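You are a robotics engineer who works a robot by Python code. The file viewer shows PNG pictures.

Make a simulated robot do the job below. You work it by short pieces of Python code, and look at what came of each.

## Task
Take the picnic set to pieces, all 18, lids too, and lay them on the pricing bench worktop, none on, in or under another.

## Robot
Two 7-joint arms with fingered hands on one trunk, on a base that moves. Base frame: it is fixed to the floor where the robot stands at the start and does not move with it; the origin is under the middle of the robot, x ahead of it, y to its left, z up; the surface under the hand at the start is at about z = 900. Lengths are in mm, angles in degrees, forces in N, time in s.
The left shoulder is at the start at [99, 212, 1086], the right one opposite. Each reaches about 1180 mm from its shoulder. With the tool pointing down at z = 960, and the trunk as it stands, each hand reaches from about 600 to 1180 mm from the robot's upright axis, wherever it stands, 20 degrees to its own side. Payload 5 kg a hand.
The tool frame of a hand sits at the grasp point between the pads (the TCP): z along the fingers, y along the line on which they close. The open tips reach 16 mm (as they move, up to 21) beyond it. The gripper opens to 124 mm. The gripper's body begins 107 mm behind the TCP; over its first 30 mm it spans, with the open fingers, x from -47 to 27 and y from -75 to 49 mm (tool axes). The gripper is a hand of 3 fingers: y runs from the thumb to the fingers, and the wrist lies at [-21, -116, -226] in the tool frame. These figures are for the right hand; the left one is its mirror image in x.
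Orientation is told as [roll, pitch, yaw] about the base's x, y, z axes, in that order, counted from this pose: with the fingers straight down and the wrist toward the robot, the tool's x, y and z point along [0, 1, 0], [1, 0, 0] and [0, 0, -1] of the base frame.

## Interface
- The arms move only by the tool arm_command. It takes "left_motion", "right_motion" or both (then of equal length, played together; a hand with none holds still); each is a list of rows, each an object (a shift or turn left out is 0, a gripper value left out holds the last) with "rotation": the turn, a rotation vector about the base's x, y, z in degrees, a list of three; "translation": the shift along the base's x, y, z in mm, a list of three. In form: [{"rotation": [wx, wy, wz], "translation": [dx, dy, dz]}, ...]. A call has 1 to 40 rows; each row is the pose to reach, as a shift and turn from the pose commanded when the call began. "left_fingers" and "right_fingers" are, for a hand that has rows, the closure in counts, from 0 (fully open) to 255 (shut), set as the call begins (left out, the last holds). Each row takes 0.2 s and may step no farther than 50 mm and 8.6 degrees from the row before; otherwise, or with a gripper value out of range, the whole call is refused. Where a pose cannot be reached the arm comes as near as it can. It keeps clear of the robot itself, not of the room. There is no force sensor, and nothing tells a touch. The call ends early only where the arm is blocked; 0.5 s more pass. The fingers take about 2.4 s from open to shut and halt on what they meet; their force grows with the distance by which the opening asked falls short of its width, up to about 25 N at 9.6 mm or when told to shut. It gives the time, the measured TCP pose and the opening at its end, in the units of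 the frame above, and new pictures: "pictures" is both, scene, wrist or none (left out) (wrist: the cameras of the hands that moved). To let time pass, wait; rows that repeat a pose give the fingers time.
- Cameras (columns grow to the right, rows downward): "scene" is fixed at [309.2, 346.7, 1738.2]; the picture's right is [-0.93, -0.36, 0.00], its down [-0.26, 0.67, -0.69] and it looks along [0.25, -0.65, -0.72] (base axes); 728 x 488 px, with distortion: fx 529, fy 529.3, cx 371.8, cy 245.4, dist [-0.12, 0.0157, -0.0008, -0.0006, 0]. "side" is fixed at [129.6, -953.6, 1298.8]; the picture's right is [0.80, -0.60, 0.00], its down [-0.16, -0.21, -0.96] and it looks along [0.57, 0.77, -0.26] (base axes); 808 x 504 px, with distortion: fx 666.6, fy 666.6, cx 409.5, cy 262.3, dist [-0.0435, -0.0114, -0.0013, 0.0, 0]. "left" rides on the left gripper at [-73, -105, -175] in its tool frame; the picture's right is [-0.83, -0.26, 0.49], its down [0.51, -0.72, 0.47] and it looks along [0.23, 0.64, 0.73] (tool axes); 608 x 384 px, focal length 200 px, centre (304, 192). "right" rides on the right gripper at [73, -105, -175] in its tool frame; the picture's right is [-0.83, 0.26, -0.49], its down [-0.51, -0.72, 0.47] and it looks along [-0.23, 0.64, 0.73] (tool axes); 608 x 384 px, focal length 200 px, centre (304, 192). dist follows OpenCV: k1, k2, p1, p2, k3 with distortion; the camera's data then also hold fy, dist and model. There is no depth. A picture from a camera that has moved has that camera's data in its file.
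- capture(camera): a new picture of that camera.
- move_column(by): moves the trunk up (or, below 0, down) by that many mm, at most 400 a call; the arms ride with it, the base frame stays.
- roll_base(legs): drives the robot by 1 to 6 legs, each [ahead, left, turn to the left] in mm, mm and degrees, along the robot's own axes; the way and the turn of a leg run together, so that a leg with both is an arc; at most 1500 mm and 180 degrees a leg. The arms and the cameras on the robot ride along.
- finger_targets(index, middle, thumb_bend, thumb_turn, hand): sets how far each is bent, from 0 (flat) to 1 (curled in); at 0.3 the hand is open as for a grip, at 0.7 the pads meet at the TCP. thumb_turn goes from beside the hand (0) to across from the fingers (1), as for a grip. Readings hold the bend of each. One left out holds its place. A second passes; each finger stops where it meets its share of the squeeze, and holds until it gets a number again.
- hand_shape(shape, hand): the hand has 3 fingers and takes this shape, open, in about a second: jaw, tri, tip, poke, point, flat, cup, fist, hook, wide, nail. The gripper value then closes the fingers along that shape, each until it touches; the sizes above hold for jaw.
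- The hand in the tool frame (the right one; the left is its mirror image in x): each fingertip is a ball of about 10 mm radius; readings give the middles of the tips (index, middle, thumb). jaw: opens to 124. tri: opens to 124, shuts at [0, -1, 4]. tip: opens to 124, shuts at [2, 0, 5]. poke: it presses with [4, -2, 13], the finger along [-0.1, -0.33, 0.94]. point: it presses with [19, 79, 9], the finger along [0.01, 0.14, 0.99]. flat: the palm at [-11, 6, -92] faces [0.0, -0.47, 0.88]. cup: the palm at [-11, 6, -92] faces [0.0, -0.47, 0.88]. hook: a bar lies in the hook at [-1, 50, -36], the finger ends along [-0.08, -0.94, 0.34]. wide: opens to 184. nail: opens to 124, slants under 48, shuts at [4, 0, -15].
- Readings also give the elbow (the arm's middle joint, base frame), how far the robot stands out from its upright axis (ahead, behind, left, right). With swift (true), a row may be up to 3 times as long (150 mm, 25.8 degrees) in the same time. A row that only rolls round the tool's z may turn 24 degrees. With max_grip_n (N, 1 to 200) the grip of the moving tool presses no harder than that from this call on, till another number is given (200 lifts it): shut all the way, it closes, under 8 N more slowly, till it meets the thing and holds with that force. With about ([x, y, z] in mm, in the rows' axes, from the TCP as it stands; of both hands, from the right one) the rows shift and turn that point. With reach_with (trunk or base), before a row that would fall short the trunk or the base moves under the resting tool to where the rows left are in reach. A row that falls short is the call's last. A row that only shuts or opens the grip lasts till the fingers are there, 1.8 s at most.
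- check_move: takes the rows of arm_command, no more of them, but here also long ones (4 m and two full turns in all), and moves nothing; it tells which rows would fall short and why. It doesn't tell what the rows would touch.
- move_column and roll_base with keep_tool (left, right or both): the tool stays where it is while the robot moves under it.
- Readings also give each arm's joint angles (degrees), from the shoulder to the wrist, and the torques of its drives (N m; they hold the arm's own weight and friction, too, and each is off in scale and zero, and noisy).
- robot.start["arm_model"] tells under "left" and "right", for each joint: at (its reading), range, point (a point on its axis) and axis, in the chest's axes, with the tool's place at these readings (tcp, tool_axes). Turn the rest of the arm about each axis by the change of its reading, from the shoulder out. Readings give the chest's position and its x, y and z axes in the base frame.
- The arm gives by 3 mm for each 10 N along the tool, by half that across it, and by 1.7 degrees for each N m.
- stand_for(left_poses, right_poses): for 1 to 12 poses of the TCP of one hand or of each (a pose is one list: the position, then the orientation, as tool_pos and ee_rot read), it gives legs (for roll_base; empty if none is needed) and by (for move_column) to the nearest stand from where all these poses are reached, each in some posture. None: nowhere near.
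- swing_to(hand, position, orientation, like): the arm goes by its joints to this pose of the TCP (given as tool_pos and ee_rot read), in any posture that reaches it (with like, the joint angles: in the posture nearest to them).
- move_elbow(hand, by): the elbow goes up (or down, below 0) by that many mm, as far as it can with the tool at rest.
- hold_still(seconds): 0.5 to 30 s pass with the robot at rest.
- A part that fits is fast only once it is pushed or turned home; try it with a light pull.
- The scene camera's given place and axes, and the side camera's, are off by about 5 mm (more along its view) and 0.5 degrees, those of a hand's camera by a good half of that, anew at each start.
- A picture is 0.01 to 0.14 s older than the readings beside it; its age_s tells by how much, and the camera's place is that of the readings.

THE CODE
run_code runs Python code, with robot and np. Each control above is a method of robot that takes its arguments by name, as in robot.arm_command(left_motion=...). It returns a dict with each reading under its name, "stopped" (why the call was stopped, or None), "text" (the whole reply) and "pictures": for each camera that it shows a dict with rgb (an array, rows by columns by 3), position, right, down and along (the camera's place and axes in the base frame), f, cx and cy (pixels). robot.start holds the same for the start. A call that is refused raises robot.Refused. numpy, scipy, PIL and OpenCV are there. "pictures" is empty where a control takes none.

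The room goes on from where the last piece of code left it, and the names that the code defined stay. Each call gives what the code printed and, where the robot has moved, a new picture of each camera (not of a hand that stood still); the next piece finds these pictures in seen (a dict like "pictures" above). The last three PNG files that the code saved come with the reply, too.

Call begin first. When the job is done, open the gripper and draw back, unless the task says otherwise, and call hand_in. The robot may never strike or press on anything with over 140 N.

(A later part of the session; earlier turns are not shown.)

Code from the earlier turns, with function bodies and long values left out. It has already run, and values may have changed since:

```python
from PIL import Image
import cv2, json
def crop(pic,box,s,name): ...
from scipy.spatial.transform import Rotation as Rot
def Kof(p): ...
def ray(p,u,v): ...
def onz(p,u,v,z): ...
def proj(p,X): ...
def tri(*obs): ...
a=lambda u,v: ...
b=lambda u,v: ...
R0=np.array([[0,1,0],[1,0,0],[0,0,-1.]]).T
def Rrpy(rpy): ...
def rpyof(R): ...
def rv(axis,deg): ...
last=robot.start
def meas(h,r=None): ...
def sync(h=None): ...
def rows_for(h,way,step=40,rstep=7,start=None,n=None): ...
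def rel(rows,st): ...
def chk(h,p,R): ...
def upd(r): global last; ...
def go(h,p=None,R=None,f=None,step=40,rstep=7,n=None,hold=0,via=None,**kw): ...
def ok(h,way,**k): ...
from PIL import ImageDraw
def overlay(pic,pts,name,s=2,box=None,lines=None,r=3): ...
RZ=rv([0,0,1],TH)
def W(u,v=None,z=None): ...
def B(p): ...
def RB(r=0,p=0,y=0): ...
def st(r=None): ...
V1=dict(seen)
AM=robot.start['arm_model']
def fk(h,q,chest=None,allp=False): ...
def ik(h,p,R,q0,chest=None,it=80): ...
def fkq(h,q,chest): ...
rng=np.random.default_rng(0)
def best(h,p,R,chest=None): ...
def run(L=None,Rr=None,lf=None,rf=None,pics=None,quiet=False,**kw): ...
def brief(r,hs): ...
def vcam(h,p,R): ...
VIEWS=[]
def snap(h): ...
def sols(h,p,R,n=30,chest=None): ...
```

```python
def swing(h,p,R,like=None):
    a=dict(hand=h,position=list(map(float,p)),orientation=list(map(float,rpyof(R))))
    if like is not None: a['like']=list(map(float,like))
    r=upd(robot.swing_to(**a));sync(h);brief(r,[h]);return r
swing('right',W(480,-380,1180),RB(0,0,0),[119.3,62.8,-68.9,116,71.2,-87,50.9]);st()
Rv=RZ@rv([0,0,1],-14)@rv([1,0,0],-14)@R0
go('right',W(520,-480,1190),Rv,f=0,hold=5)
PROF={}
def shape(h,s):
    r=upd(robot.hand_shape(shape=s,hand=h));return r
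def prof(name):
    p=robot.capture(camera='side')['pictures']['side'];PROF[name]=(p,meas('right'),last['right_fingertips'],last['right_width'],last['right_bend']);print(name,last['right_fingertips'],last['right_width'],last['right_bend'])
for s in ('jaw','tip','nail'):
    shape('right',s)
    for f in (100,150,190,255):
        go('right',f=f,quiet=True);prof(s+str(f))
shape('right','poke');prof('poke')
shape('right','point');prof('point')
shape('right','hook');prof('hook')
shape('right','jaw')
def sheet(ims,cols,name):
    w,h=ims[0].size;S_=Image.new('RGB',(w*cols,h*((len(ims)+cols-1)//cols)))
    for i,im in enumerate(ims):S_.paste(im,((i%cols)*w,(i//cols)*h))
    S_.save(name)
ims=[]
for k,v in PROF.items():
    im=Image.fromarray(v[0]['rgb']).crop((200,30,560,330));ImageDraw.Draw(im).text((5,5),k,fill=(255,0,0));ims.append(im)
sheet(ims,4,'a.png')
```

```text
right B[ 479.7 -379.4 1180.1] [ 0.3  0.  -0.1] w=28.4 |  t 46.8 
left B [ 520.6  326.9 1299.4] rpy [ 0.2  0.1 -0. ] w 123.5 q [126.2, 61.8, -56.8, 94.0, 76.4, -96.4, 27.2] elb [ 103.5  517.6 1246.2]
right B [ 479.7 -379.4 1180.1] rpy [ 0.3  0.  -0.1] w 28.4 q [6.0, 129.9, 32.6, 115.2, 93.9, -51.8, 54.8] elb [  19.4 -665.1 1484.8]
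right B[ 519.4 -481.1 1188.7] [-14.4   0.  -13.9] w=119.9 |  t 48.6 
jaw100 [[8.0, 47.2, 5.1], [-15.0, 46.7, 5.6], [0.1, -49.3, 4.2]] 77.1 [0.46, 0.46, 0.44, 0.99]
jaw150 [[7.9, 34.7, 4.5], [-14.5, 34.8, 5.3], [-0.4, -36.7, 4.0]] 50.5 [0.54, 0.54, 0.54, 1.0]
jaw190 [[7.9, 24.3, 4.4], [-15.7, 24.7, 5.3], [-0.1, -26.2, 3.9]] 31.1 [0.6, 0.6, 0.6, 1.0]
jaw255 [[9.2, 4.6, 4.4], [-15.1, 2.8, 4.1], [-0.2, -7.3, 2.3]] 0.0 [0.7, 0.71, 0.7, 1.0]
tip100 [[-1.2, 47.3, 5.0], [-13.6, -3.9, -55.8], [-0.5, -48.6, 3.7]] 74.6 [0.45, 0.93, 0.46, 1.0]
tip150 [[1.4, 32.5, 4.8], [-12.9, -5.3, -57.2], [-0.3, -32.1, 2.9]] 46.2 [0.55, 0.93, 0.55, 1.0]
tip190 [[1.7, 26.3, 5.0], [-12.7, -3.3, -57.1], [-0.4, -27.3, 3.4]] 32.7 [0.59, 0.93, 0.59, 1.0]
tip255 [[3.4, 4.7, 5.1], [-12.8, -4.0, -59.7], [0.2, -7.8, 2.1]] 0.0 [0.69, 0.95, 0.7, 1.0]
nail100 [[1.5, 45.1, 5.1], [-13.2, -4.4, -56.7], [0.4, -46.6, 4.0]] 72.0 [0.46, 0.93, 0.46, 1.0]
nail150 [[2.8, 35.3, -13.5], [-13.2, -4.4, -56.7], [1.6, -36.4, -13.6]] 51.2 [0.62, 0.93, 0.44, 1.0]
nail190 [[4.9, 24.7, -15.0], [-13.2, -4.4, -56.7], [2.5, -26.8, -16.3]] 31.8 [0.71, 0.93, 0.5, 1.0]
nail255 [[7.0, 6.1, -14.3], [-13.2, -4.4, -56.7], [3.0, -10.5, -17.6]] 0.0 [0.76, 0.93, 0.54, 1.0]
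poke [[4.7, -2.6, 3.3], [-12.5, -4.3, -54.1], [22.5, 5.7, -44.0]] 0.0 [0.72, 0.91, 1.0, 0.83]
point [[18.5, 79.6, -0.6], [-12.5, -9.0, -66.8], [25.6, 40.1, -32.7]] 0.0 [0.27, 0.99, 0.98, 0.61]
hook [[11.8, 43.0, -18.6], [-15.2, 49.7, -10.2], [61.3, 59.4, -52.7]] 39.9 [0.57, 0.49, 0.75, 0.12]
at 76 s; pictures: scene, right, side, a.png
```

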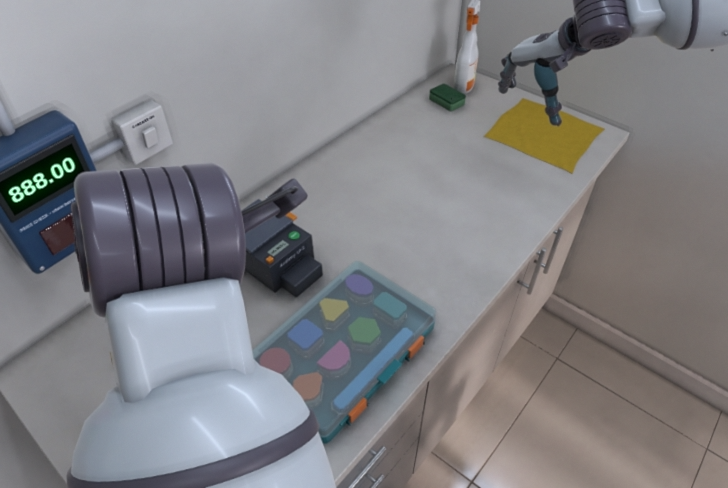

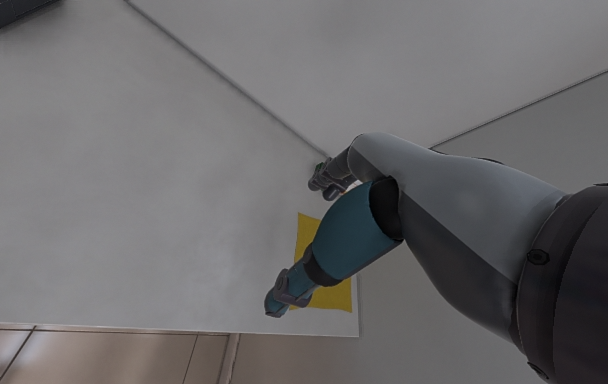

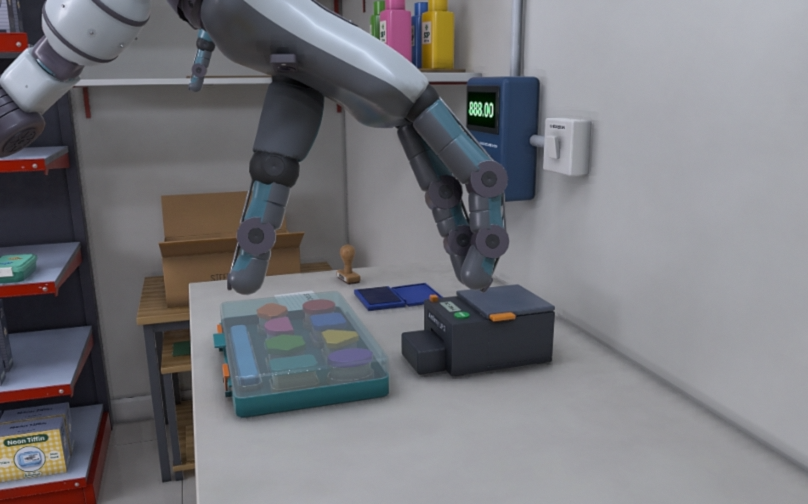

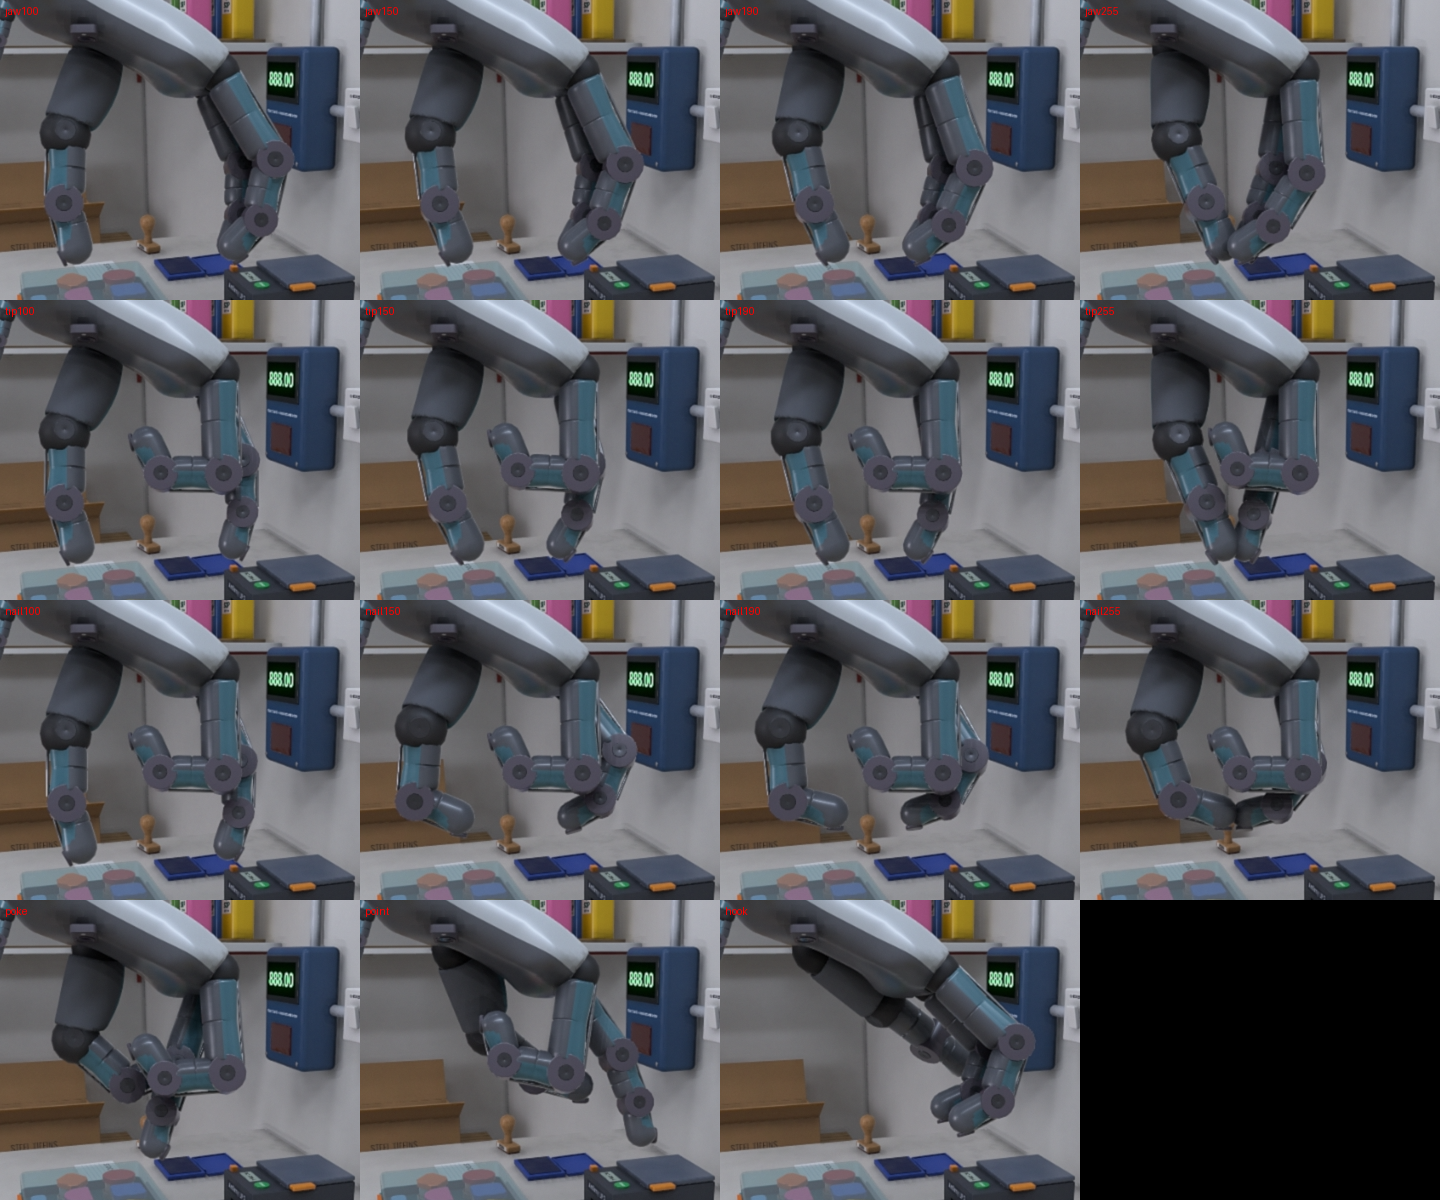

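```python
st();print(B(last['chest position']),last['trunk travel left (down, up)'])
def snap(h):
    r=robot.capture(camera=h); p=r['pictures'][h]; p['h']=h; p['tool']=meas(h) if h in('left','right') else None
    return p
for way in ([(W(480,-250,1100),RB(0,0,0))],[(W(480,-250,1100),RB(0,0,0)),(W(560,0,1060),RB(0,0,0))],[(W(480,-250,1100),RB(0,0,0)),(W(560,0,1060),RB(0,0,0)),(W(540,60,1060),RB(0,0,70))]):
    print(ok('right',way))
```

```text
left B [ 520.5  326.8 1299.4] rpy [ 0.2  0.1 -0. ] w 123.5 q [126.2, 61.8, -56.8, 94.0, 76.4, -96.4, 27.2] elb [ 103.5  517.6 1246.2]
right B [ 519.5 -481.3 1188.5] rpy [-14.3   0.1 -13.7] w 117.2 q [3.7, 134.7, 30.0, 106.9, 86.9, -64.1, 57.5] elb [  41.1 -639.  1497.5]
[-160.7 -101.2 1211.5] [-396.0, 168.0]
(True, 'every row is in reach')
(False, 'right hand would fall short: row 5, 6 (row 5: joint 2 at its end (1 is at the shoulder); short by 21.0 mm and 0.0 degrees; another posture of the arm reaches the last pose; with reach_with the robot looks for a place from which the rows are in reach)')
(False, 'right hand would fall short: row 5, 6, 7, 8, 9, 10, 11 (row 5: joint 2 at its end (1 is at the shoulder); short by 21.0 mm and 0.0 degrees; another posture of the arm reaches the last pose; with reach_with the robot looks for a place from which the rows are in reach)')
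at 76 s; pictures: scene, side
```

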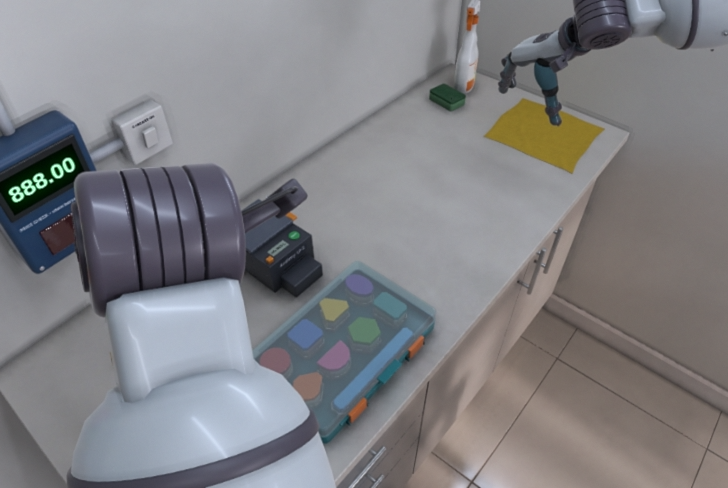

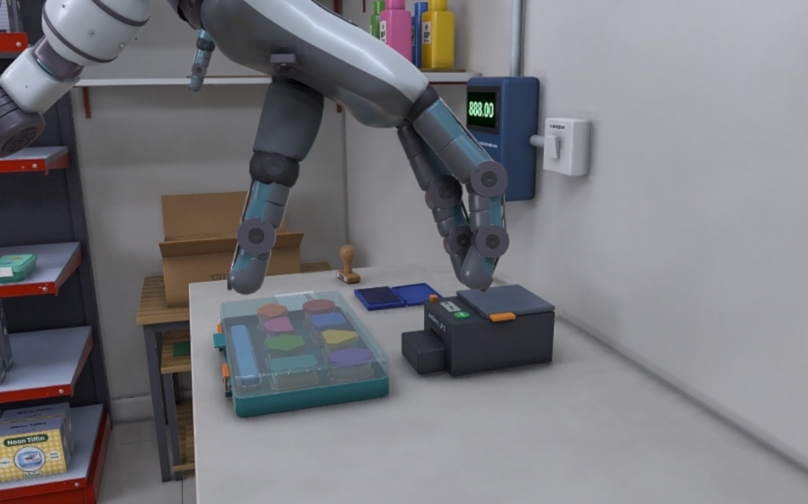

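```python
def dev(h,q0,q1):
    Ps=np.array([fk(h,np.array(q0)*(1-t)+np.array(q1)*t)[0] for t in np.linspace(0,1,21)])
    a,b=Ps[0],Ps[-1];d=b-a;L=max(d@d,1e-6)
    s=np.clip((Ps-a)@d/L,0,1)
    return np.linalg.norm(Ps-(a+s[:,None]*d),axis=1).max().round(),(min(a[2],b[2])-Ps[:,2].min()).round()
q0=last['right_joint angles']
print(dev('right',q0,[119.3,62.8,-68.9,116,71.2,-87,50.9]))
for q1 in ([10,90,30,107,87,-64,57],[50,90,-10,107,87,-64,57],[30,100,20,107,87,-64,57],[110,90,-70,107,87,-64,57],[110,70,-60,107,80,-75,50]):
    p,R,pts,_=fk('right',q1,allp=True);print(q1,B(p),rpyof(RZ.T@R),B(pts[3]),dev('right',q0,q1))
```

```text
(np.float64(276.0), np.float64(55.0))
[10, 90, 30, 107, 87, -64, 57] [ 447.8 -629.6 1073.1] [ 25.9   9.5 -28. ] [-105.9 -791.1 1207.8] (np.float64(25.0), np.float64(0.0))
[50, 90, -10, 107, 87, -64, 57] [ 447.8 -629.6 1073.1] [ 25.9   9.5 -28. ] [-105.8 -791.1 1207.7] (np.float64(95.0), np.float64(0.0))
[30, 100, 20, 107, 87, -64, 57] [ 461.1 -629.  1233.1] [ 21.7  -3.9 -27.3] [-107.6 -781.7 1296.7] (np.float64(14.0), np.float64(0.0))
[110, 90, -70, 107, 87, -64, 57] [ 447.8 -629.5 1073.1] [ 25.9   9.5 -28. ] [-105.8 -791.1 1207.8] (np.float64(185.0), np.float64(0.0))
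[110, 70, -60, 107, 80, -75, 50] [ 519.2 -456.8 1130.1] [18.   2.9 -7.4] [  51.8 -751.1 1185.8] (np.float64(276.0), np.float64(33.0))
at 76 s; pictures: none, as the robot has not moved
```

```python
qs=[[30,92,25,107,87,-64,57],[100,85,-45,107,87,-64,57],[115,65,-62,110,75,-80,50]]
qq=last['right_joint angles']
for q1 in qs:
    p,R,pts,_=fk('right',q1,allp=True);print(q1,B(p),rpyof(RZ.T@R),B(pts[3]),dev('right',qq,q1));qq=q1
for q1 in qs:
    p,R=fk('right',q1)
    swing('right',p,R,q1);st()
```

```text
[30, 92, 25, 107, 87, -64, 57] [ 460.9 -628.4 1241.1] [ 31.1  -4.7 -27.5] [-108.7 -790.3 1233.4] (np.float64(13.0), np.float64(0.0))
[100, 85, -45, 107, 87, -64, 57] [ 485.  -579.7 1221.3] [ 34.5  -3.  -23. ] [ -69.5 -786.9 1202.5] (np.float64(14.0), np.float64(2.0))
[115, 65, -62, 110, 75, -80, 50] [ 518.8 -407.6 1156.6] [11.  -0.5 -2.9] [  90.2 -732.2 1198.3] (np.float64(11.0), np.float64(0.0))
right B[ 460.7 -629.  1241.5] [ 31.1  -4.9 -27.5] w=123.5 |  t 79.0 
left B [ 520.6  326.8 1299.5] rpy [ 0.2  0.1 -0. ] w 123.5 q [126.2, 61.8, -56.8, 94.1, 76.4, -96.3, 27.2] elb [ 100.7  521.1 1247.8]
right B [ 460.7 -629.  1241.5] rpy [ 31.1  -4.9 -27.5] w 123.5 q [27.9, 91.7, 27.2, 107.0, 86.7, -64.1, 56.9] elb [-107.8 -790.5 1233.9]
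right B[ 483.5 -579.2 1221.6] [ 34.4  -2.8 -23.1] w=123.5 |  t 83.2 
left B [ 520.7  326.9 1299.3] rpy [ 0.2  0.1 -0. ] w 123.5 q [126.2, 61.8, -56.8, 94.1, 76.4, -96.4, 27.2] elb [ 100.7  521.1 1247.8]
right B [ 483.5 -579.2 1221.6] rpy [ 34.4  -2.8 -23.1] w 123.5 q [22.6, 97.9, 24.4, 107.1, 94.4, -53.3, 57.1] elb [-100.3 -786.  1276.2]
right B[ 517.4 -406.1 1157.4] [11.4 -0.6 -3.2] w=123.4 |  t 89.2 
left B [ 520.5  326.6 1299.7] rpy [ 0.2  0.1 -0. ] w 123.5 q [126.9, 61.6, -56.8, 93.8, 76.5, -96.7, 27.1] elb [ 107.1  519.1 1243.1]
right B [ 517.4 -406.1 1157.4] rpy [11.4 -0.6 -3.2] w 123.4 q [113.7, 64.6, -59.5, 110.1, 74.7, -81.1, 50.2] elb [  95.3 -731.6 1187.7]
at 89 s; pictures: scene, right, side
```

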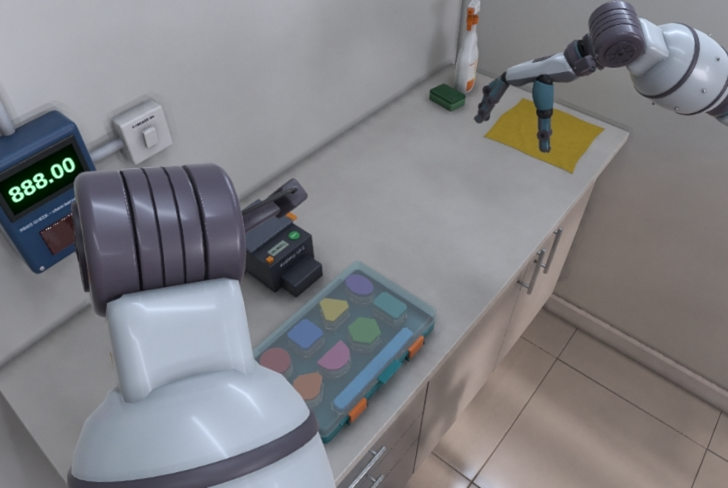

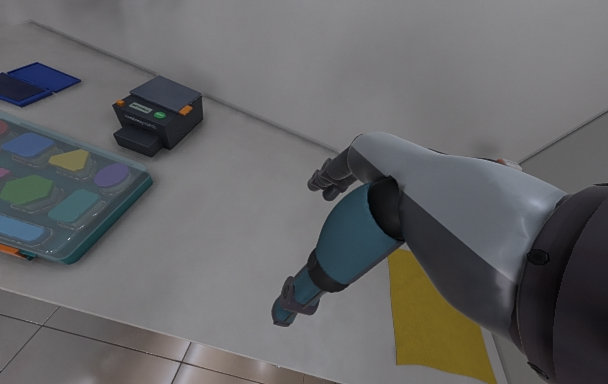

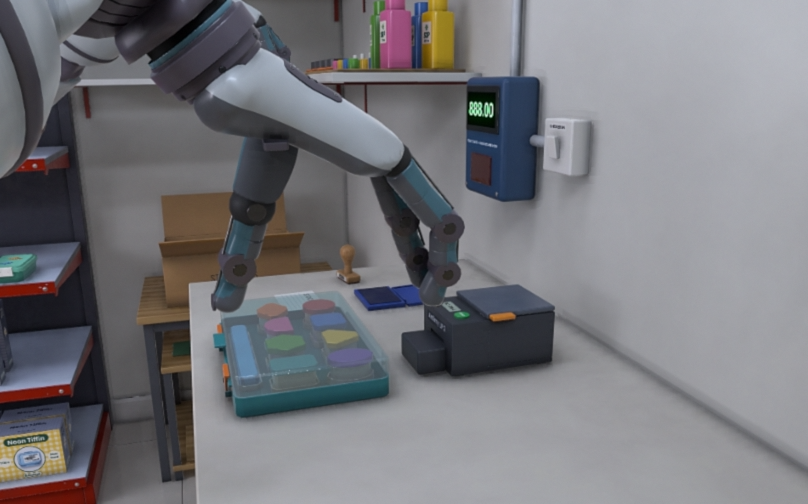

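```python
shape('right','tip')
go('right',W(500,-150,1080),RB(0,0,0),f=200);VIEWS.append(snap('right'));st()
go('right',W(560,0,1040),RB(0,10,0));VIEWS.append(snap('right'));st()
go('right',W(520,20,1040),RB(0,10,70));VIEWS.append(snap('right'));st()
go('right',W(500,-330,1120),RB(0,0,10));st()
shape('left','tip')
go('left',W(520,250,1080),RB(0,0,0),f=200);VIEWS.append(snap('left'));st()
go('left',W(560,100,1040),RB(0,10,0));VIEWS.append(snap('left'));st()
go('left',W(520,80,1040),RB(0,10,-70));VIEWS.append(snap('left'));st()
go('left',W(500,400,1120),RB(0,0,-10));st()
sheet([Image.fromarray(v['rgb']) for v in VIEWS[2:]],2,'a.png')
```

```text
right B[ 502.5 -149.8 1079. ] [-0.4  0.   0.1] w=27.2 |  t 92.8 
left B [ 520.5  326.6 1299.5] rpy [ 0.2  0.1 -0. ] w 123.5 q [126.7, 61.7, -56.8, 93.9, 76.5, -96.6, 27.1] elb [ 102.3  520.7 1249.2]
right B [ 502.5 -149.8 1079. ] rpy [-0.4  0.   0.1] w 27.2 q [115.5, 37.5, -70.6, 114.6, 57.3, -95.9, 69.6] elb [ 258.  -575.6 1182.1]
right B[ 561.9    0.3 1040.7] [-0.4 10.3  0.3] w=27.2 |  t 94.3 
left B [ 519.6  326.6 1299.9] rpy [ 0.2  0.1 -0. ] w 123.5 q [126.8, 61.7, -56.8, 93.9, 76.5, -96.6, 27.1] elb [ 102.3  520.7 1249.2]
right B [ 561.9    0.3 1040.7] rpy [-0.4 10.3  0.3] w 27.2 q [116.3, 16.9, -74.6, 90.2, 60.6, -95.3, 67.6] elb [ 327.2 -416.7 1171.6]
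right B[ 519.4   16.7 1039.8] [-0.5 10.  70.3] w=27.2 |  t 97.4 
left B [ 520.7  328.9 1299.8] rpy [ 0.2  0.1 -0. ] w 123.5 q [127.2, 61.5, -56.7, 93.7, 76.5, -97.0, 27.0] elb [ 104.2  518.7 1245. ]
right B [ 519.4   16.7 1039.8] rpy [-0.5 10.  70.3] w 27.2 q [113.1, 18.9, -69.0, 88.9, 83.2, -81.3, -2.8] elb [ 318.9 -434.1 1149.2]
right B[ 501.6 -329.7 1120.5] [-0.4  0.3 10.1] w=27.2 |  t 99.8 
left B [ 521.4  328.9 1298.8] rpy [0.  0.1 0.1] w 123.5 q [126.3, 61.8, -57.0, 94.1, 76.4, -96.3, 27.2] elb [ 100.1  520.1 1251.5]
right B [ 501.6 -329.7 1120.5] rpy [-0.4  0.3 10.1] w 27.2 q [111.7, 57.2, -60.9, 115.0, 68.9, -85.9, 43.4] elb [ 143.7 -700.2 1178.6]
  !! left pos err [3.5 1.  2.7]
left B[ 523.5  251.  1082.7] [-0.1 -0.2  0.1] w=26.0 |  t 103.4 
left B [ 523.5  251.  1082.7] rpy [-0.1 -0.2  0.1] w 26.0 q [109.6, 66.2, -63.2, 110.5, 67.0, -79.7, 41.9] elb [  77.5  535.2 1174.9]
right B [ 500.7 -329.6 1120.7] rpy [-0.5  0.3 10.1] w 27.2 q [112.1, 57.1, -60.7, 114.9, 69.1, -86.2, 43.3] elb [ 146.3 -694.5 1173.5]
left B[ 561.   101.4 1041.3] [0.2 9.8 0.2] w=26.1 |  t 104.9 
left B [ 561.   101.4 1041.3] rpy [0.2 9.8 0.2] w 26.1 q [111.4, 47.2, -67.9, 102.1, 65.9, -89.6, 50.0] elb [ 202.7  439.  1160.2]
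right B [ 501.2 -331.2 1119.6] rpy [-0.2  0.2 10.1] w 27.2 q [112.0, 57.1, -60.8, 114.9, 69.0, -86.1, 43.2] elb [ 141.1 -696.2 1176.2]
left B[ 520.    80.9 1041. ] [  0.3   9.5 -70.4] w=26.1 |  t 107.4 
left B [ 520.    80.9 1041. ] rpy [  0.3   9.5 -70.4] w 26.1 q [108.2, 47.2, -63.3, 97.2, 94.3, -83.2, -22.4] elb [ 199.8  441.8 1144.1]
right B [ 499.9 -329.3 1120.3] rpy [-0.5  0.2 10.1] w 27.2 q [111.9, 57.2, -60.8, 114.9, 68.9, -86.0, 43.2] elb [ 143.6 -695.7 1179.3]
  !! left pos err [-3.  -2.8  1.2]
left B[ 497.   397.2 1121.2] [ -0.   -0.4 -10.3] w=26.1 |  t 110.1 
left B [ 497.   397.2 1121.2] rpy [ -0.   -0.4 -10.3] w 26.1 q [107.4, 76.9, -57.3, 101.1, 83.0, -74.2, 12.8] elb [  -7.6  571.1 1192.7]
right B [ 500.9 -330.1 1120. ] rpy [-0.5  0.2 10.1] w 27.2 q [111.7, 57.2, -60.8, 114.9, 68.9, -86.0, 43.2] elb [ 145.8 -697.5 1178.4]
at 110 s; pictures: scene, right, left, side, a.png
```

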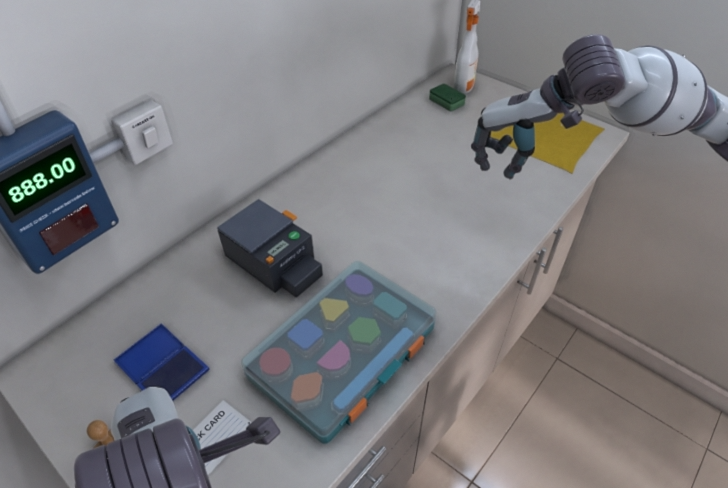

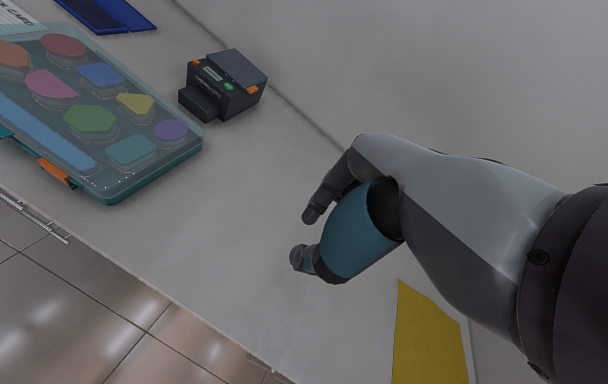

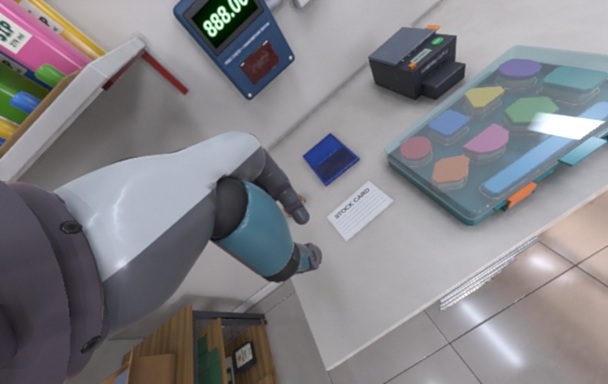

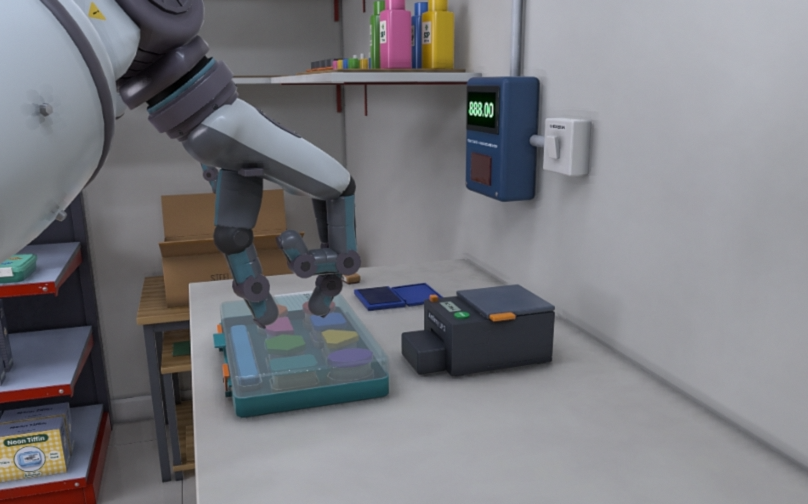

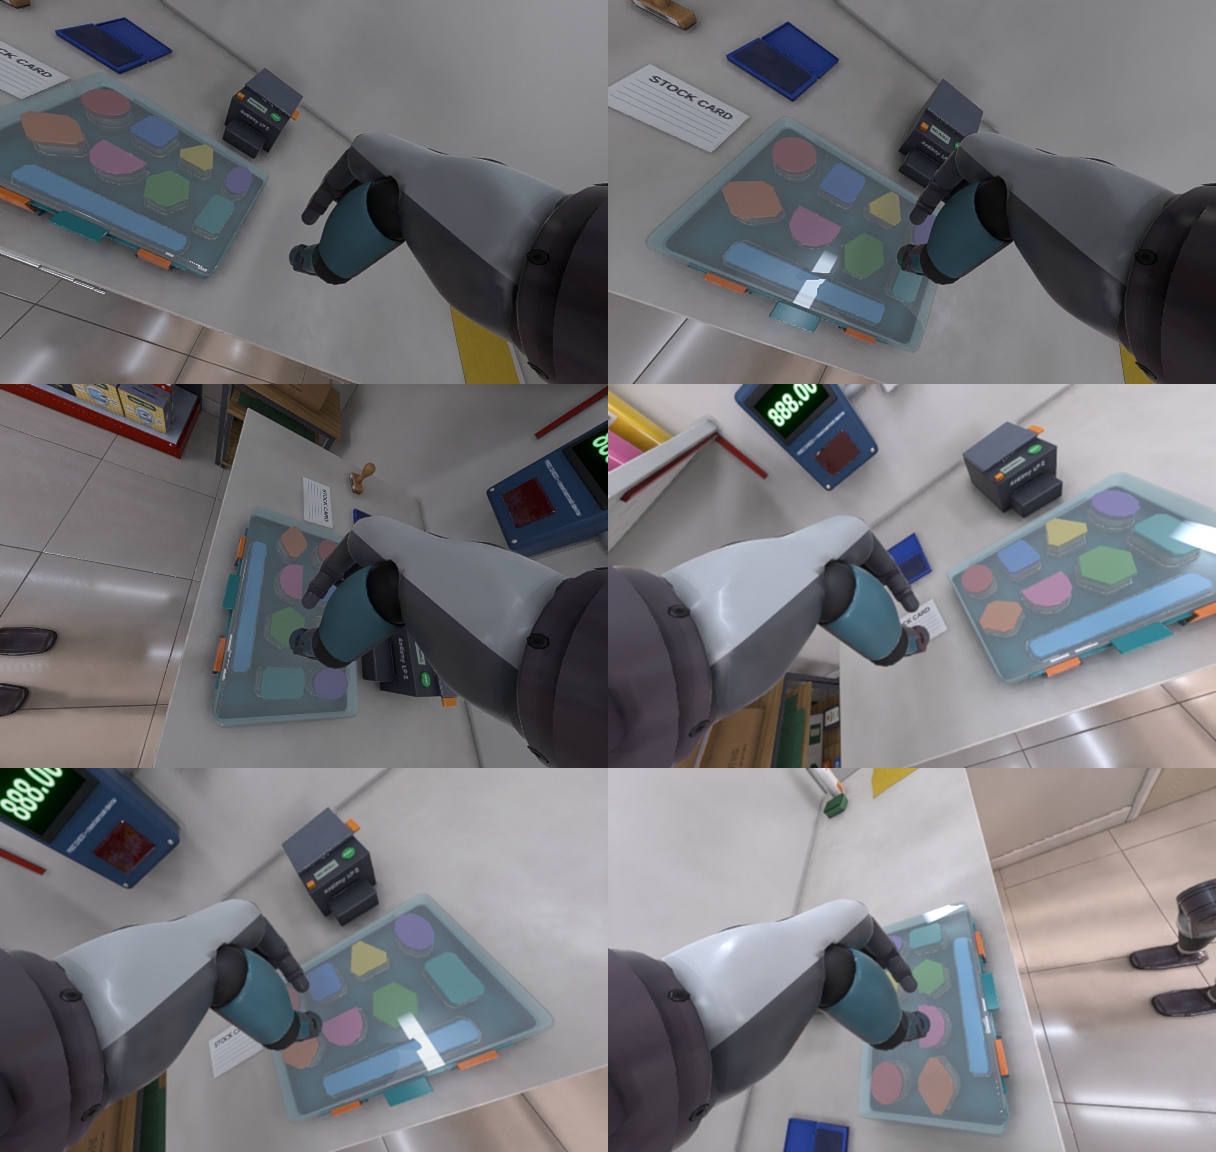

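```python
def ortho_arr(pic,z,u0,u1,v0,v1,s):
    us=u1-(np.arange(int((u1-u0)*s))+.5)/s; vs=v1-(np.arange(int((v1-v0)*s))+.5)/s
    U,V=np.meshgrid(us,vs,indexing='ij')
    X=W(np.stack([U.ravel(),V.ravel(),np.full(U.size,z)],1))-pic['position']
    zc=X@pic['along'];x=X@pic['right']/zc;y=X@pic['down']/zc
    if 'dist' in pic:
        k1,k2,p1,p2,k3=pic['dist'];r2=x*x+y*y;g=1+k1*r2+k2*r2*r2+k3*r2**3
        x,y=x*g+2*p1*x*y+p2*(r2+2*x*x),y*g+p1*(r2+2*y*y)+2*p2*x*y
    mx=(x*pic['f']+pic['cx']);my=(y*pic.get('fy',pic['f'])+pic['cy']);mx[zc<=1]=-10
    return cv2.remap(pic['rgb'],mx.reshape(U.shape).astype('f4'),my.reshape(U.shape).astype('f4'),cv2.INTER_CUBIC)
def ortho(pic,z,u0,u1,v0,v1,s=2,g=20,gain=1,marks=None):
    im=Image.fromarray(np.clip(ortho_arr(pic,z,u0,u1,v0,v1,s)*float(gain),0,255).astype('u1'));d=ImageDraw.Draw(im,'RGBA')
    if g:
        for u in range(int(np.ceil(u0/g)*g),int(u1)+1,g):
            d.line([(0,(u1-u)*s),(im.width,(u1-u)*s)],fill=(255,255,0,55));d.text((1,(u1-u)*s-10),str(u),fill=(255,255,0))
        for v in range(int(np.ceil(v0/g)*g),int(v1)+1,g):
            d.line([((v1-v)*s,0),((v1-v)*s,im.height)],fill=(255,255,0,55));d.text(((v1-v)*s+1,im.height-11),str(v),fill=(255,255,0))
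    for m in marks or []:
        m=np.atleast_2d(m);pts=[((v1-q[1])*s,(u1-q[0])*s) for q in m]
        if len(pts)==1: x,y=pts[0];d.line([(x-5,y),(x+5,y)],fill=(255,0,0));d.line([(x,y-5),(x,y+5)],fill=(255,0,0))
        else: d.line(pts,fill=(255,0,0))
    return im
sheet([ortho(v,949,420,680,-120,220,2,gain=1.4 if v['h']=='right' else 1) for v in VIEWS[2:]],2,'a.png')
```

```text
at 110 s; pictures: a.png
```

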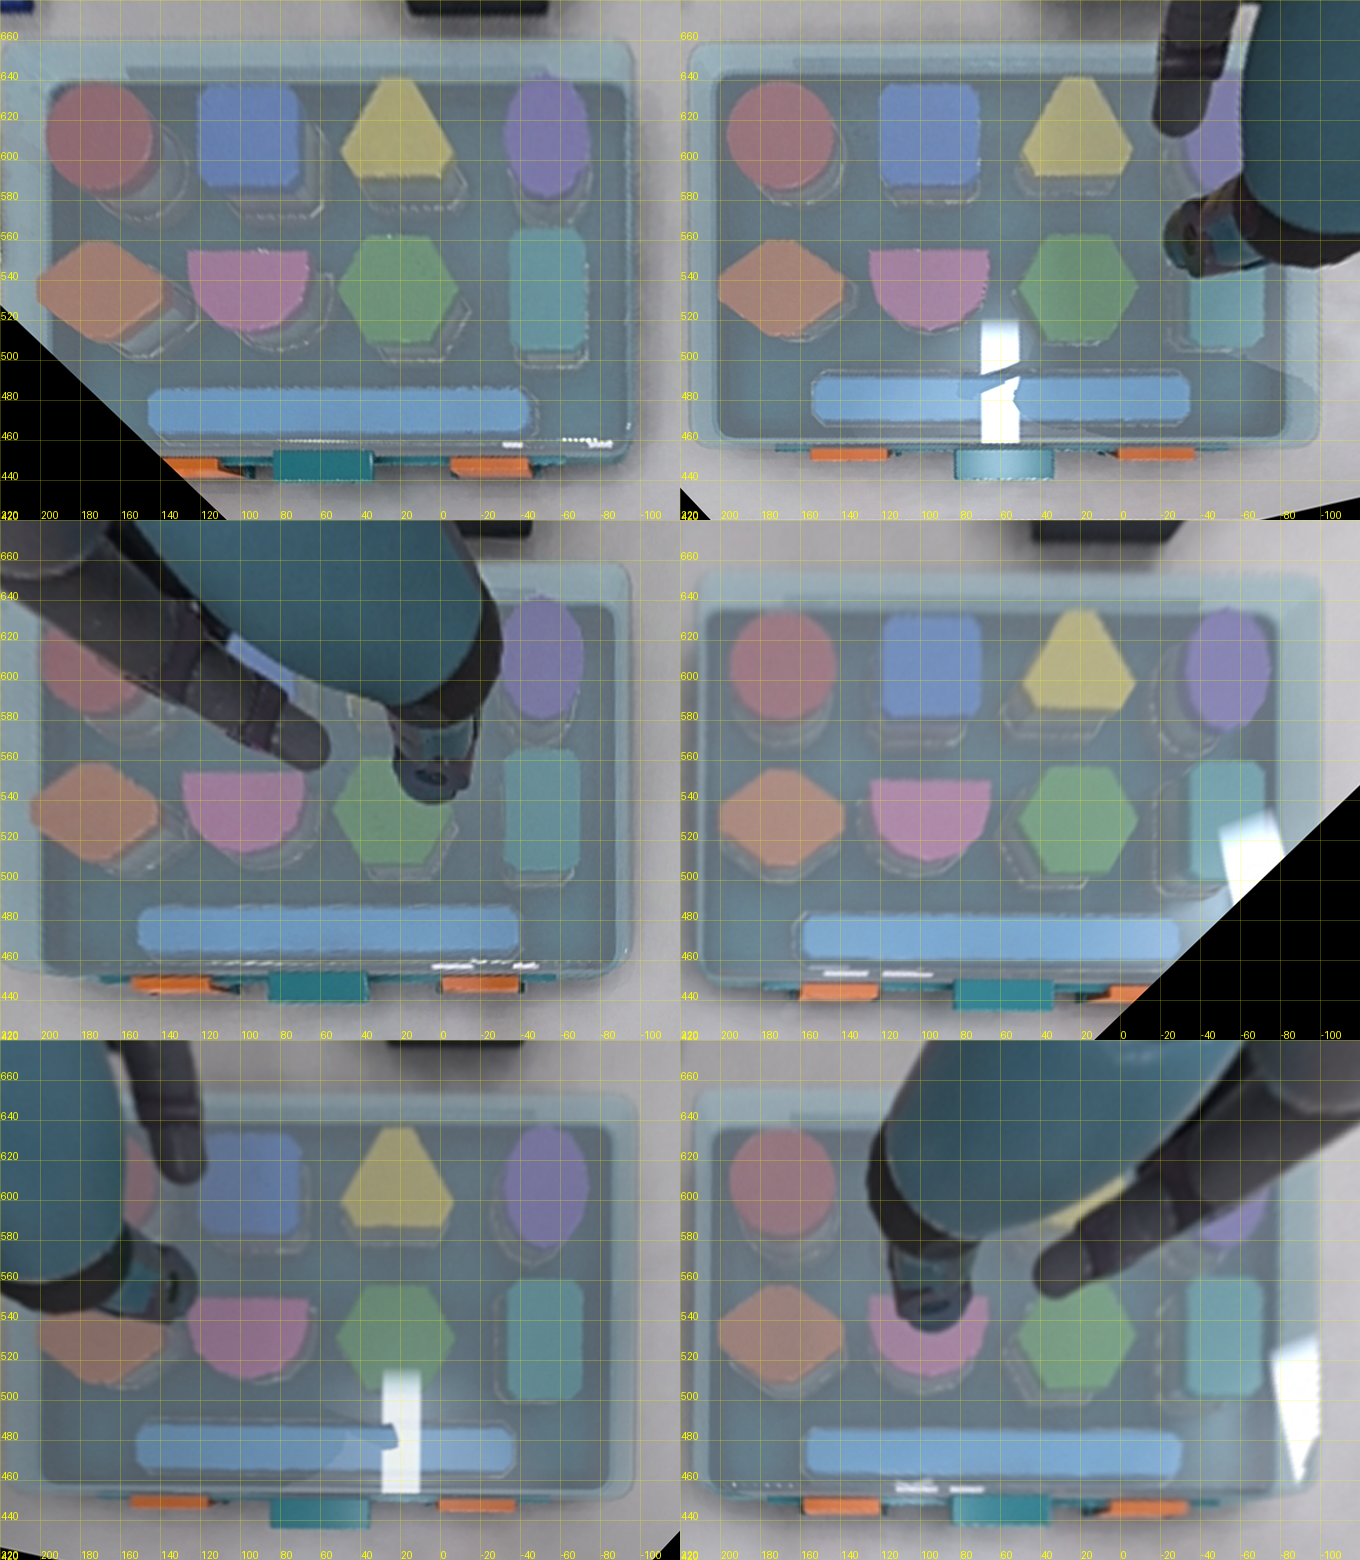

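```python
from scipy import ndimage as ndi
from scipy.optimize import least_squares
LID0=dict(red=(609,170),blue=(609,95),yellow=(607,21),purple=(609,-53),orange=(533,170),pink=(535,95),green=(533,21),teal=(533,-53))
def seg(pic,c,z,half=45,s=3,dbg=False):
    A=ortho_arr(pic,z,c[0]-half,c[0]+half,c[1]-half,c[1]+half,s)
    lab=cv2.cvtColor(cv2.GaussianBlur(A,(0,0),1.5),cv2.COLOR_RGB2LAB).astype(float)
    n=A.shape[0];ref=np.median(lab[n//2-8*s:n//2+8*s,n//2-8*s:n//2+8*s].reshape(-1,3),0)
    yy,xx=np.mgrid[:n,:n];rr=np.hypot(yy-n/2,xx-n/2)/s
    bg=np.median(lab[(rr>34)&(rr<42)],0)
    d=(ref-bg)[1:];t=((lab[...,1:]-bg[1:])@d)/(d@d)
    perp=np.abs((lab[...,1:]-bg[1:])@np.array([-d[1],d[0]]))/(d@d)
    m=(t>.5)&(perp<.5);m=ndi.binary_opening(m,iterations=2)
    L,k=ndi.label(m);m=ndi.binary_fill_holes(L==L[n//2,n//2])&(L[n//2,n//2]>0)
    if m.sum()==0: return None,0,A,m
    cy,cx=ndi.center_of_mass(m)
    return np.array([c[0]+half-(cy+.5)/s,c[1]+half-(cx+.5)/s,z]),m.sum()/s/s,A,m
OBS=[];ims=[]
ALLV=VIEWS+[dict(V1['right'],h='right'),dict(V1['left'],h='left')]
for i,v in enumerate(ALLV):
    for k,c in LID0.items():
        if k=='teal':continue
        X,area,A,m=seg(v,c,946)
        A=A.copy();A[m^ndi.binary_erosion(m,iterations=2)]=(255,255,0)
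        im=Image.fromarray(A).resize((135,135));ImageDraw.Draw(im).text((2,2),f'{i} {k} {area:.0f}');ims.append(im)
        if X is not None: OBS.append((i,k,proj(v,W(X))[0],area,X))
sheet(ims,7,'a.png')
```

```text
code26:11: RuntimeWarning: invalid value encountered in divide
  d=(ref-bg)[1:];t=((lab[...,1:]-bg[1:])@d)/(d@d)
code26:12: RuntimeWarning: invalid value encountered in divide
  perp=np.abs((lab[...,1:]-bg[1:])@np.array([-d[1],d[0]]))/(d@d)
at 110 s; pictures: a.png
```

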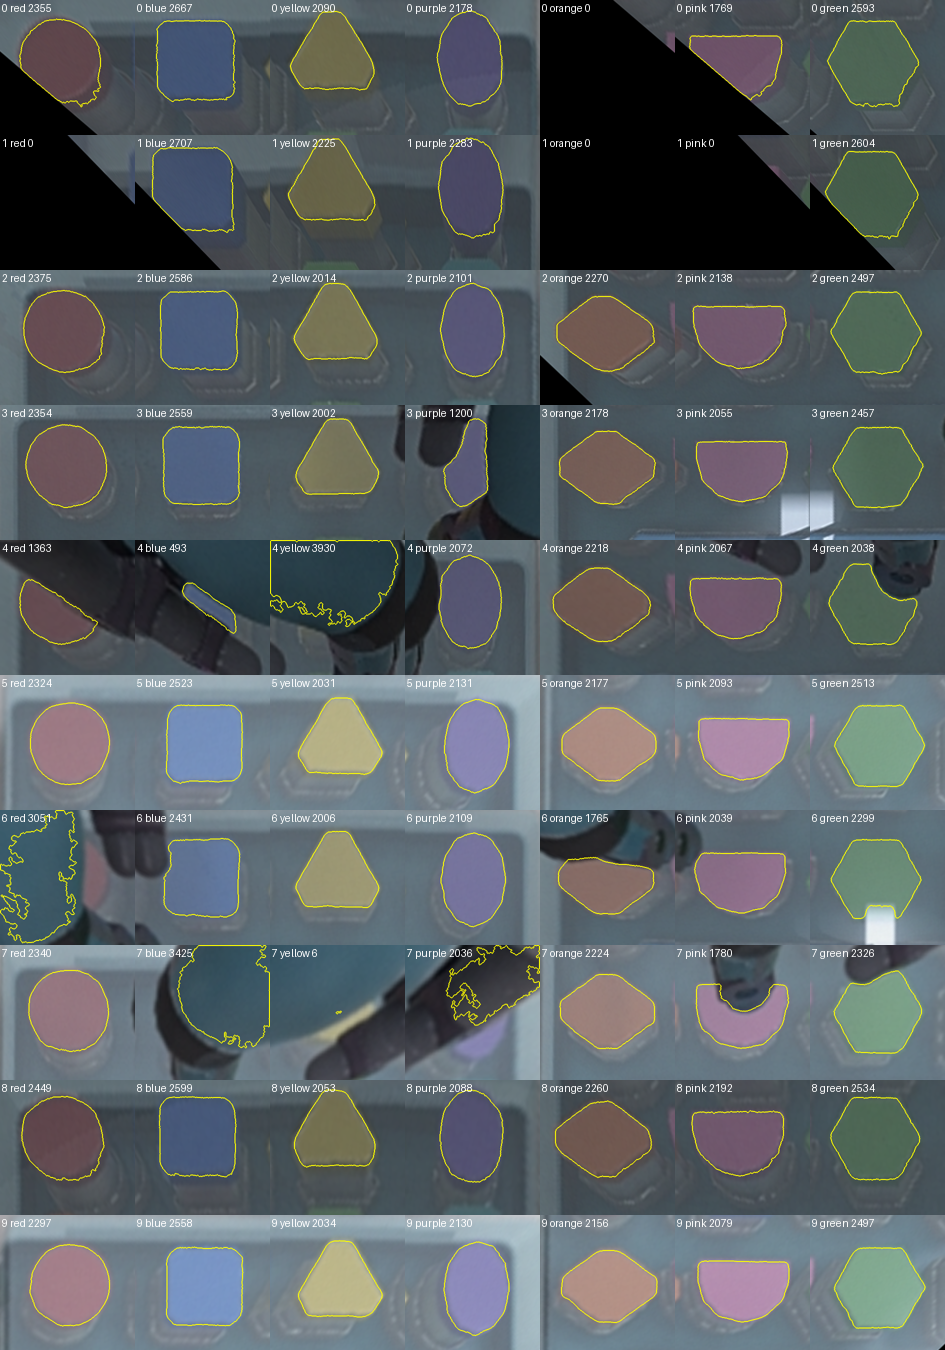

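```python
good={0:'blue yellow purple green',1:'yellow purple',2:'red blue yellow purple orange pink green',3:'red blue yellow orange pink green',4:'purple orange pink',5:'red blue yellow purple orange pink green',6:'yellow purple pink',7:'red orange',8:'red blue yellow purple orange pink green',9:'red blue yellow purple orange pink green'}
O=[o for o in OBS if o[1] in good[o[0]].split()]
names=[k for k in LID0 if k!='teal']
def adj(p,x):
    A=np.array([p['right'],p['down'],p['along']],float).T
    A2=A@Rot.from_rotvec(np.radians(x[3:6])).as_matrix()
    q=dict(p);q['position']=np.array(p['position'])+A@x[:3];q['right'],q['down'],q['along']=A2.T;return q
def res(x):
    cam={'right':x[:6],'left':x[6:12]};z=x[12];pts=x[13:27].reshape(7,2);pv=x[27:].reshape(-1,6)
    vs=[adj(adj(v,cam[v['h']]),pv[i]) for i,v in enumerate(ALLV)]
    r=[(proj(vs[i],W(*pts[names.index(k)],z))[0]-uv)/.35 for i,k,uv,_,_ in O]
    sc=np.array([1.7,1.7,2.5,.25,.25,.25])
    return np.r_[np.ravel(r),x[:6]/sc,x[6:12]/sc,(pv/np.array([.6,.6,.6,.12,.12,.12])).ravel()]
x0=np.r_[np.zeros(12),946,np.array([LID0[k] for k in names],float).ravel(),np.zeros(6*len(ALLV))]
so=least_squares(res,x0);x=so.x
cov=np.linalg.inv(so.jac.T@so.jac);sd=np.sqrt(np.diag(cov))
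with np.printoptions(precision=2): print(x[:6],sd[:6],'\n',x[6:12],sd[6:12],'\nz',x[12],sd[12],'\n',dict(zip(names,x[13:27].reshape(7,2))),sd[13:15], np.sqrt(np.mean(so.fun[:2*len(O)]**2)))
CAL={'right':x[:6].copy(),'left':x[6:12].copy()}
def cal(p,h): return adj(p,CAL[h])
ims=[]
for h in ('right','left'):
    p=snap(h);T,R=meas(h);tips=T+np.array(last[h+'_fingertips'])@R.T
    im=Image.fromarray(np.clip(p['rgb']*(2. if h=='right' else 1.2),0,255).astype('u1')).crop((264,180,344,290)).resize((640,880),Image.BICUBIC);d=ImageDraw.Draw(im)
    for c,col in ((p,(255,0,0)),(cal(p,h),(0,255,0))):
        for X in tips[[0,2]]:
            uv=proj(c,X)[0];rr=10*c['f']/((X-c['position'])@c['along'])*8;xx,yy=(uv[0]+.5-264)*8,(uv[1]+.5-180)*8
            d.ellipse([xx-rr,yy-rr,xx+rr,yy+rr],outline=col)
    ims.append(im)
sheet(ims,2,'a.png')
```

```text
[-1.03  1.72  0.34 -0.23 -0.05  0.12] [0.95 1.06 0.98 0.15 0.15 0.13] 
 [ 0.73 -1.03  0.98 -0.12 -0.25 -0.26] [1.01 1.13 1.2  0.17 0.17 0.14] 
z 947.4832502855284 1.1841770111920717 
 {'red': array([609.11, 169.31]), 'blue': array([609.22,  95.23]), 'yellow': array([609.04,  21.07]), 'purple': array([608.95, -53.36]), 'orange': array([532.86, 169.38]), 'pink': array([534.6 ,  95.31]), 'green': array([532.77,  21.14])} [0.93 0.83] 0.24887492679343418
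at 110 s; pictures: a.png
```

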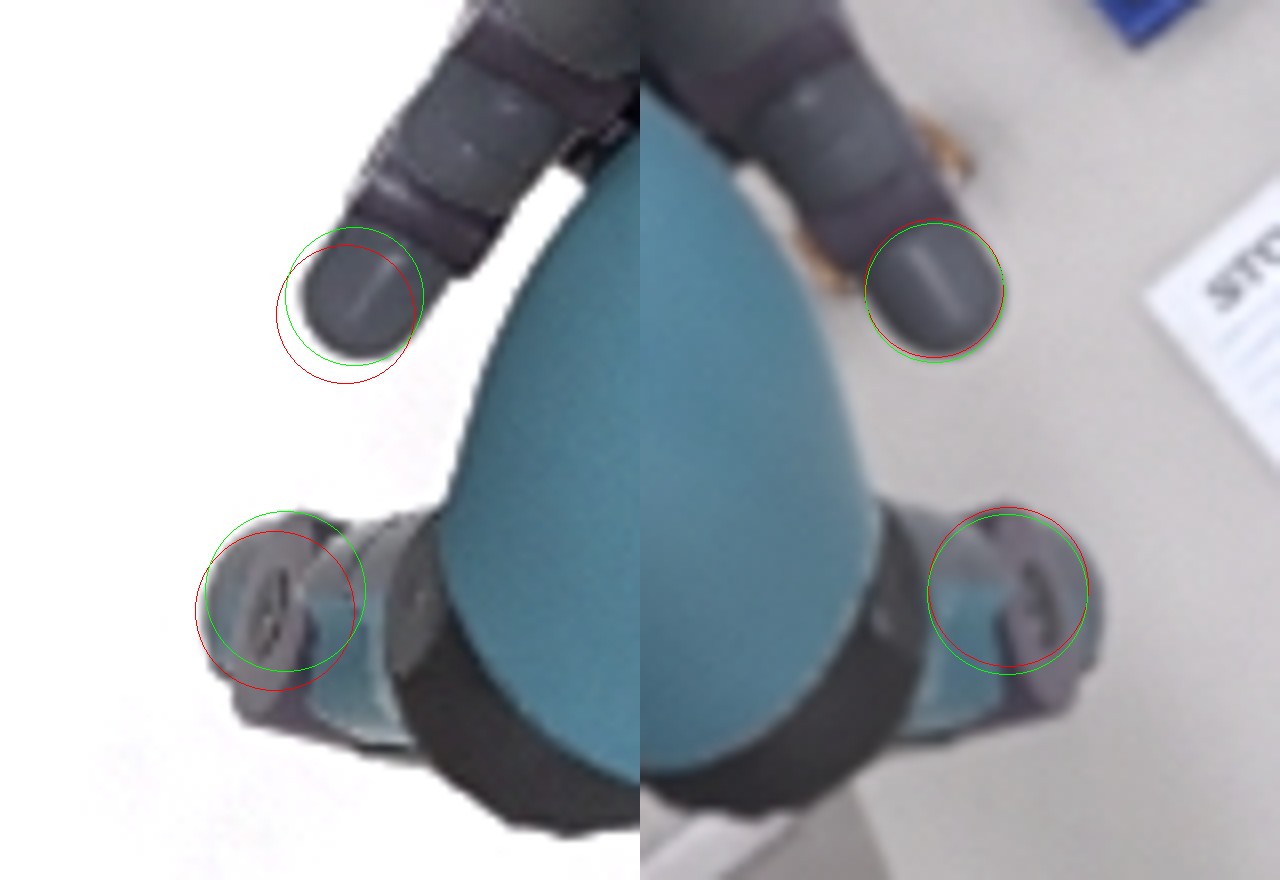

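```python
pv=x[27:].reshape(-1,6)
CV=[adj(cal(v,v['h']),pv[i]) for i,v in enumerate(ALLV)]
def cp(i,ox,oy,s): return lambda u,v:(CV[i],ox+u/s-.5,oy+v/s-.5)
v1=cp(1,0,60,3.5);v0=cp(0,0,110,3);v8=cp(8,85,60,5);v9=cp(9,375,80,5)
def T(n,*o):
    X,e=tri(*o);print(n,B(X),e)
T('R top back right',v1(150,926),v0(265,635),v8(858,795))
T('R top front right',v1(100,975),v0(250,660),v8(847,812))
T('R bot front right',v1(48,1112),v0(226,713),v8(832,838))
T('R top back left',v0(90,579),v8(748,740))
T('R bot front left',v0(52,663),v8(725,785))
T('L top back left',v8(236,463),v9(572,935))
T('L top back right',v8(376,537),v9(730,875))
T('L top front right',v8(358,555),v9(748,897))
T('L top front left',v8(220,478),v9(583,957))
T('tab front left',v8(466,612),v9(950,850))
T('tab back left',v8(500,578),v9(890,802))
T('tab back right',v8(655,660),v9(1110,712))
T('ledge end',v1(340,978),v0(347,661))
T('ledge end front',v1(318,1005),v0(338,675))
T('bracket back',v1(160,1025),v0(270,678))
T('bracket front',v1(65,1115),v0(234,714))
ims=[ortho(CV[i],900,540,780,190,400,2,gain=1.3 if CV[i]['h']=='right' else 1) for i in (3,4,8,9)]
sheet(ims,4,'a.png')
ims=[ortho(CV[i],900,380,520,-130,230,2,gain=1.3 if CV[i]['h']=='right' else 1) for i in (0,2,3,4,5,8)]
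sheet(ims,2,'b.png')
```

```text
R top back right [451.7 -40.9 934.9] [0.5, 0.4, 0.2]
R top front right [447.4 -40.8 931.1] [0.5, 0.6, 0.7]
R bot front right [444.4 -42.2 912.3] [0.3, 0.2, 0.2]
R top back left [450.5  -1.5 936.4] [0.4, 0.4]
R bot front left [444.9  -2.4 910.6] [0.1, 0.1]
L top back left [451.7 159.1 936. ] [0.1, 0.1]
L top back right [451.  118.6 937.6] [0.0, 0.0]
L top front right [444.8 118.9 935.6] [0.4, 0.4]
L top front left [446.4 160.  933.3] [0.3, 0.3]
tab front left [437.9  82.8 949. ] [0.2, 0.2]
tab back left [452.2  82.7 948.7] [0.2, 0.2]
tab back right [452.6  34.1 949. ] [0.1, 0.1]
ledge end [460.1 -59.  918. ] [0.7, 0.7]
ledge end front [457.3 -59.  916.2] [0.4, 0.4]
bracket back [456.6 -43.4 906.9] [0.2, 0.2]
bracket front [450.9 -40.6 897.2] [0.2, 0.2]
at 110 s; pictures: a.png, b.png
```

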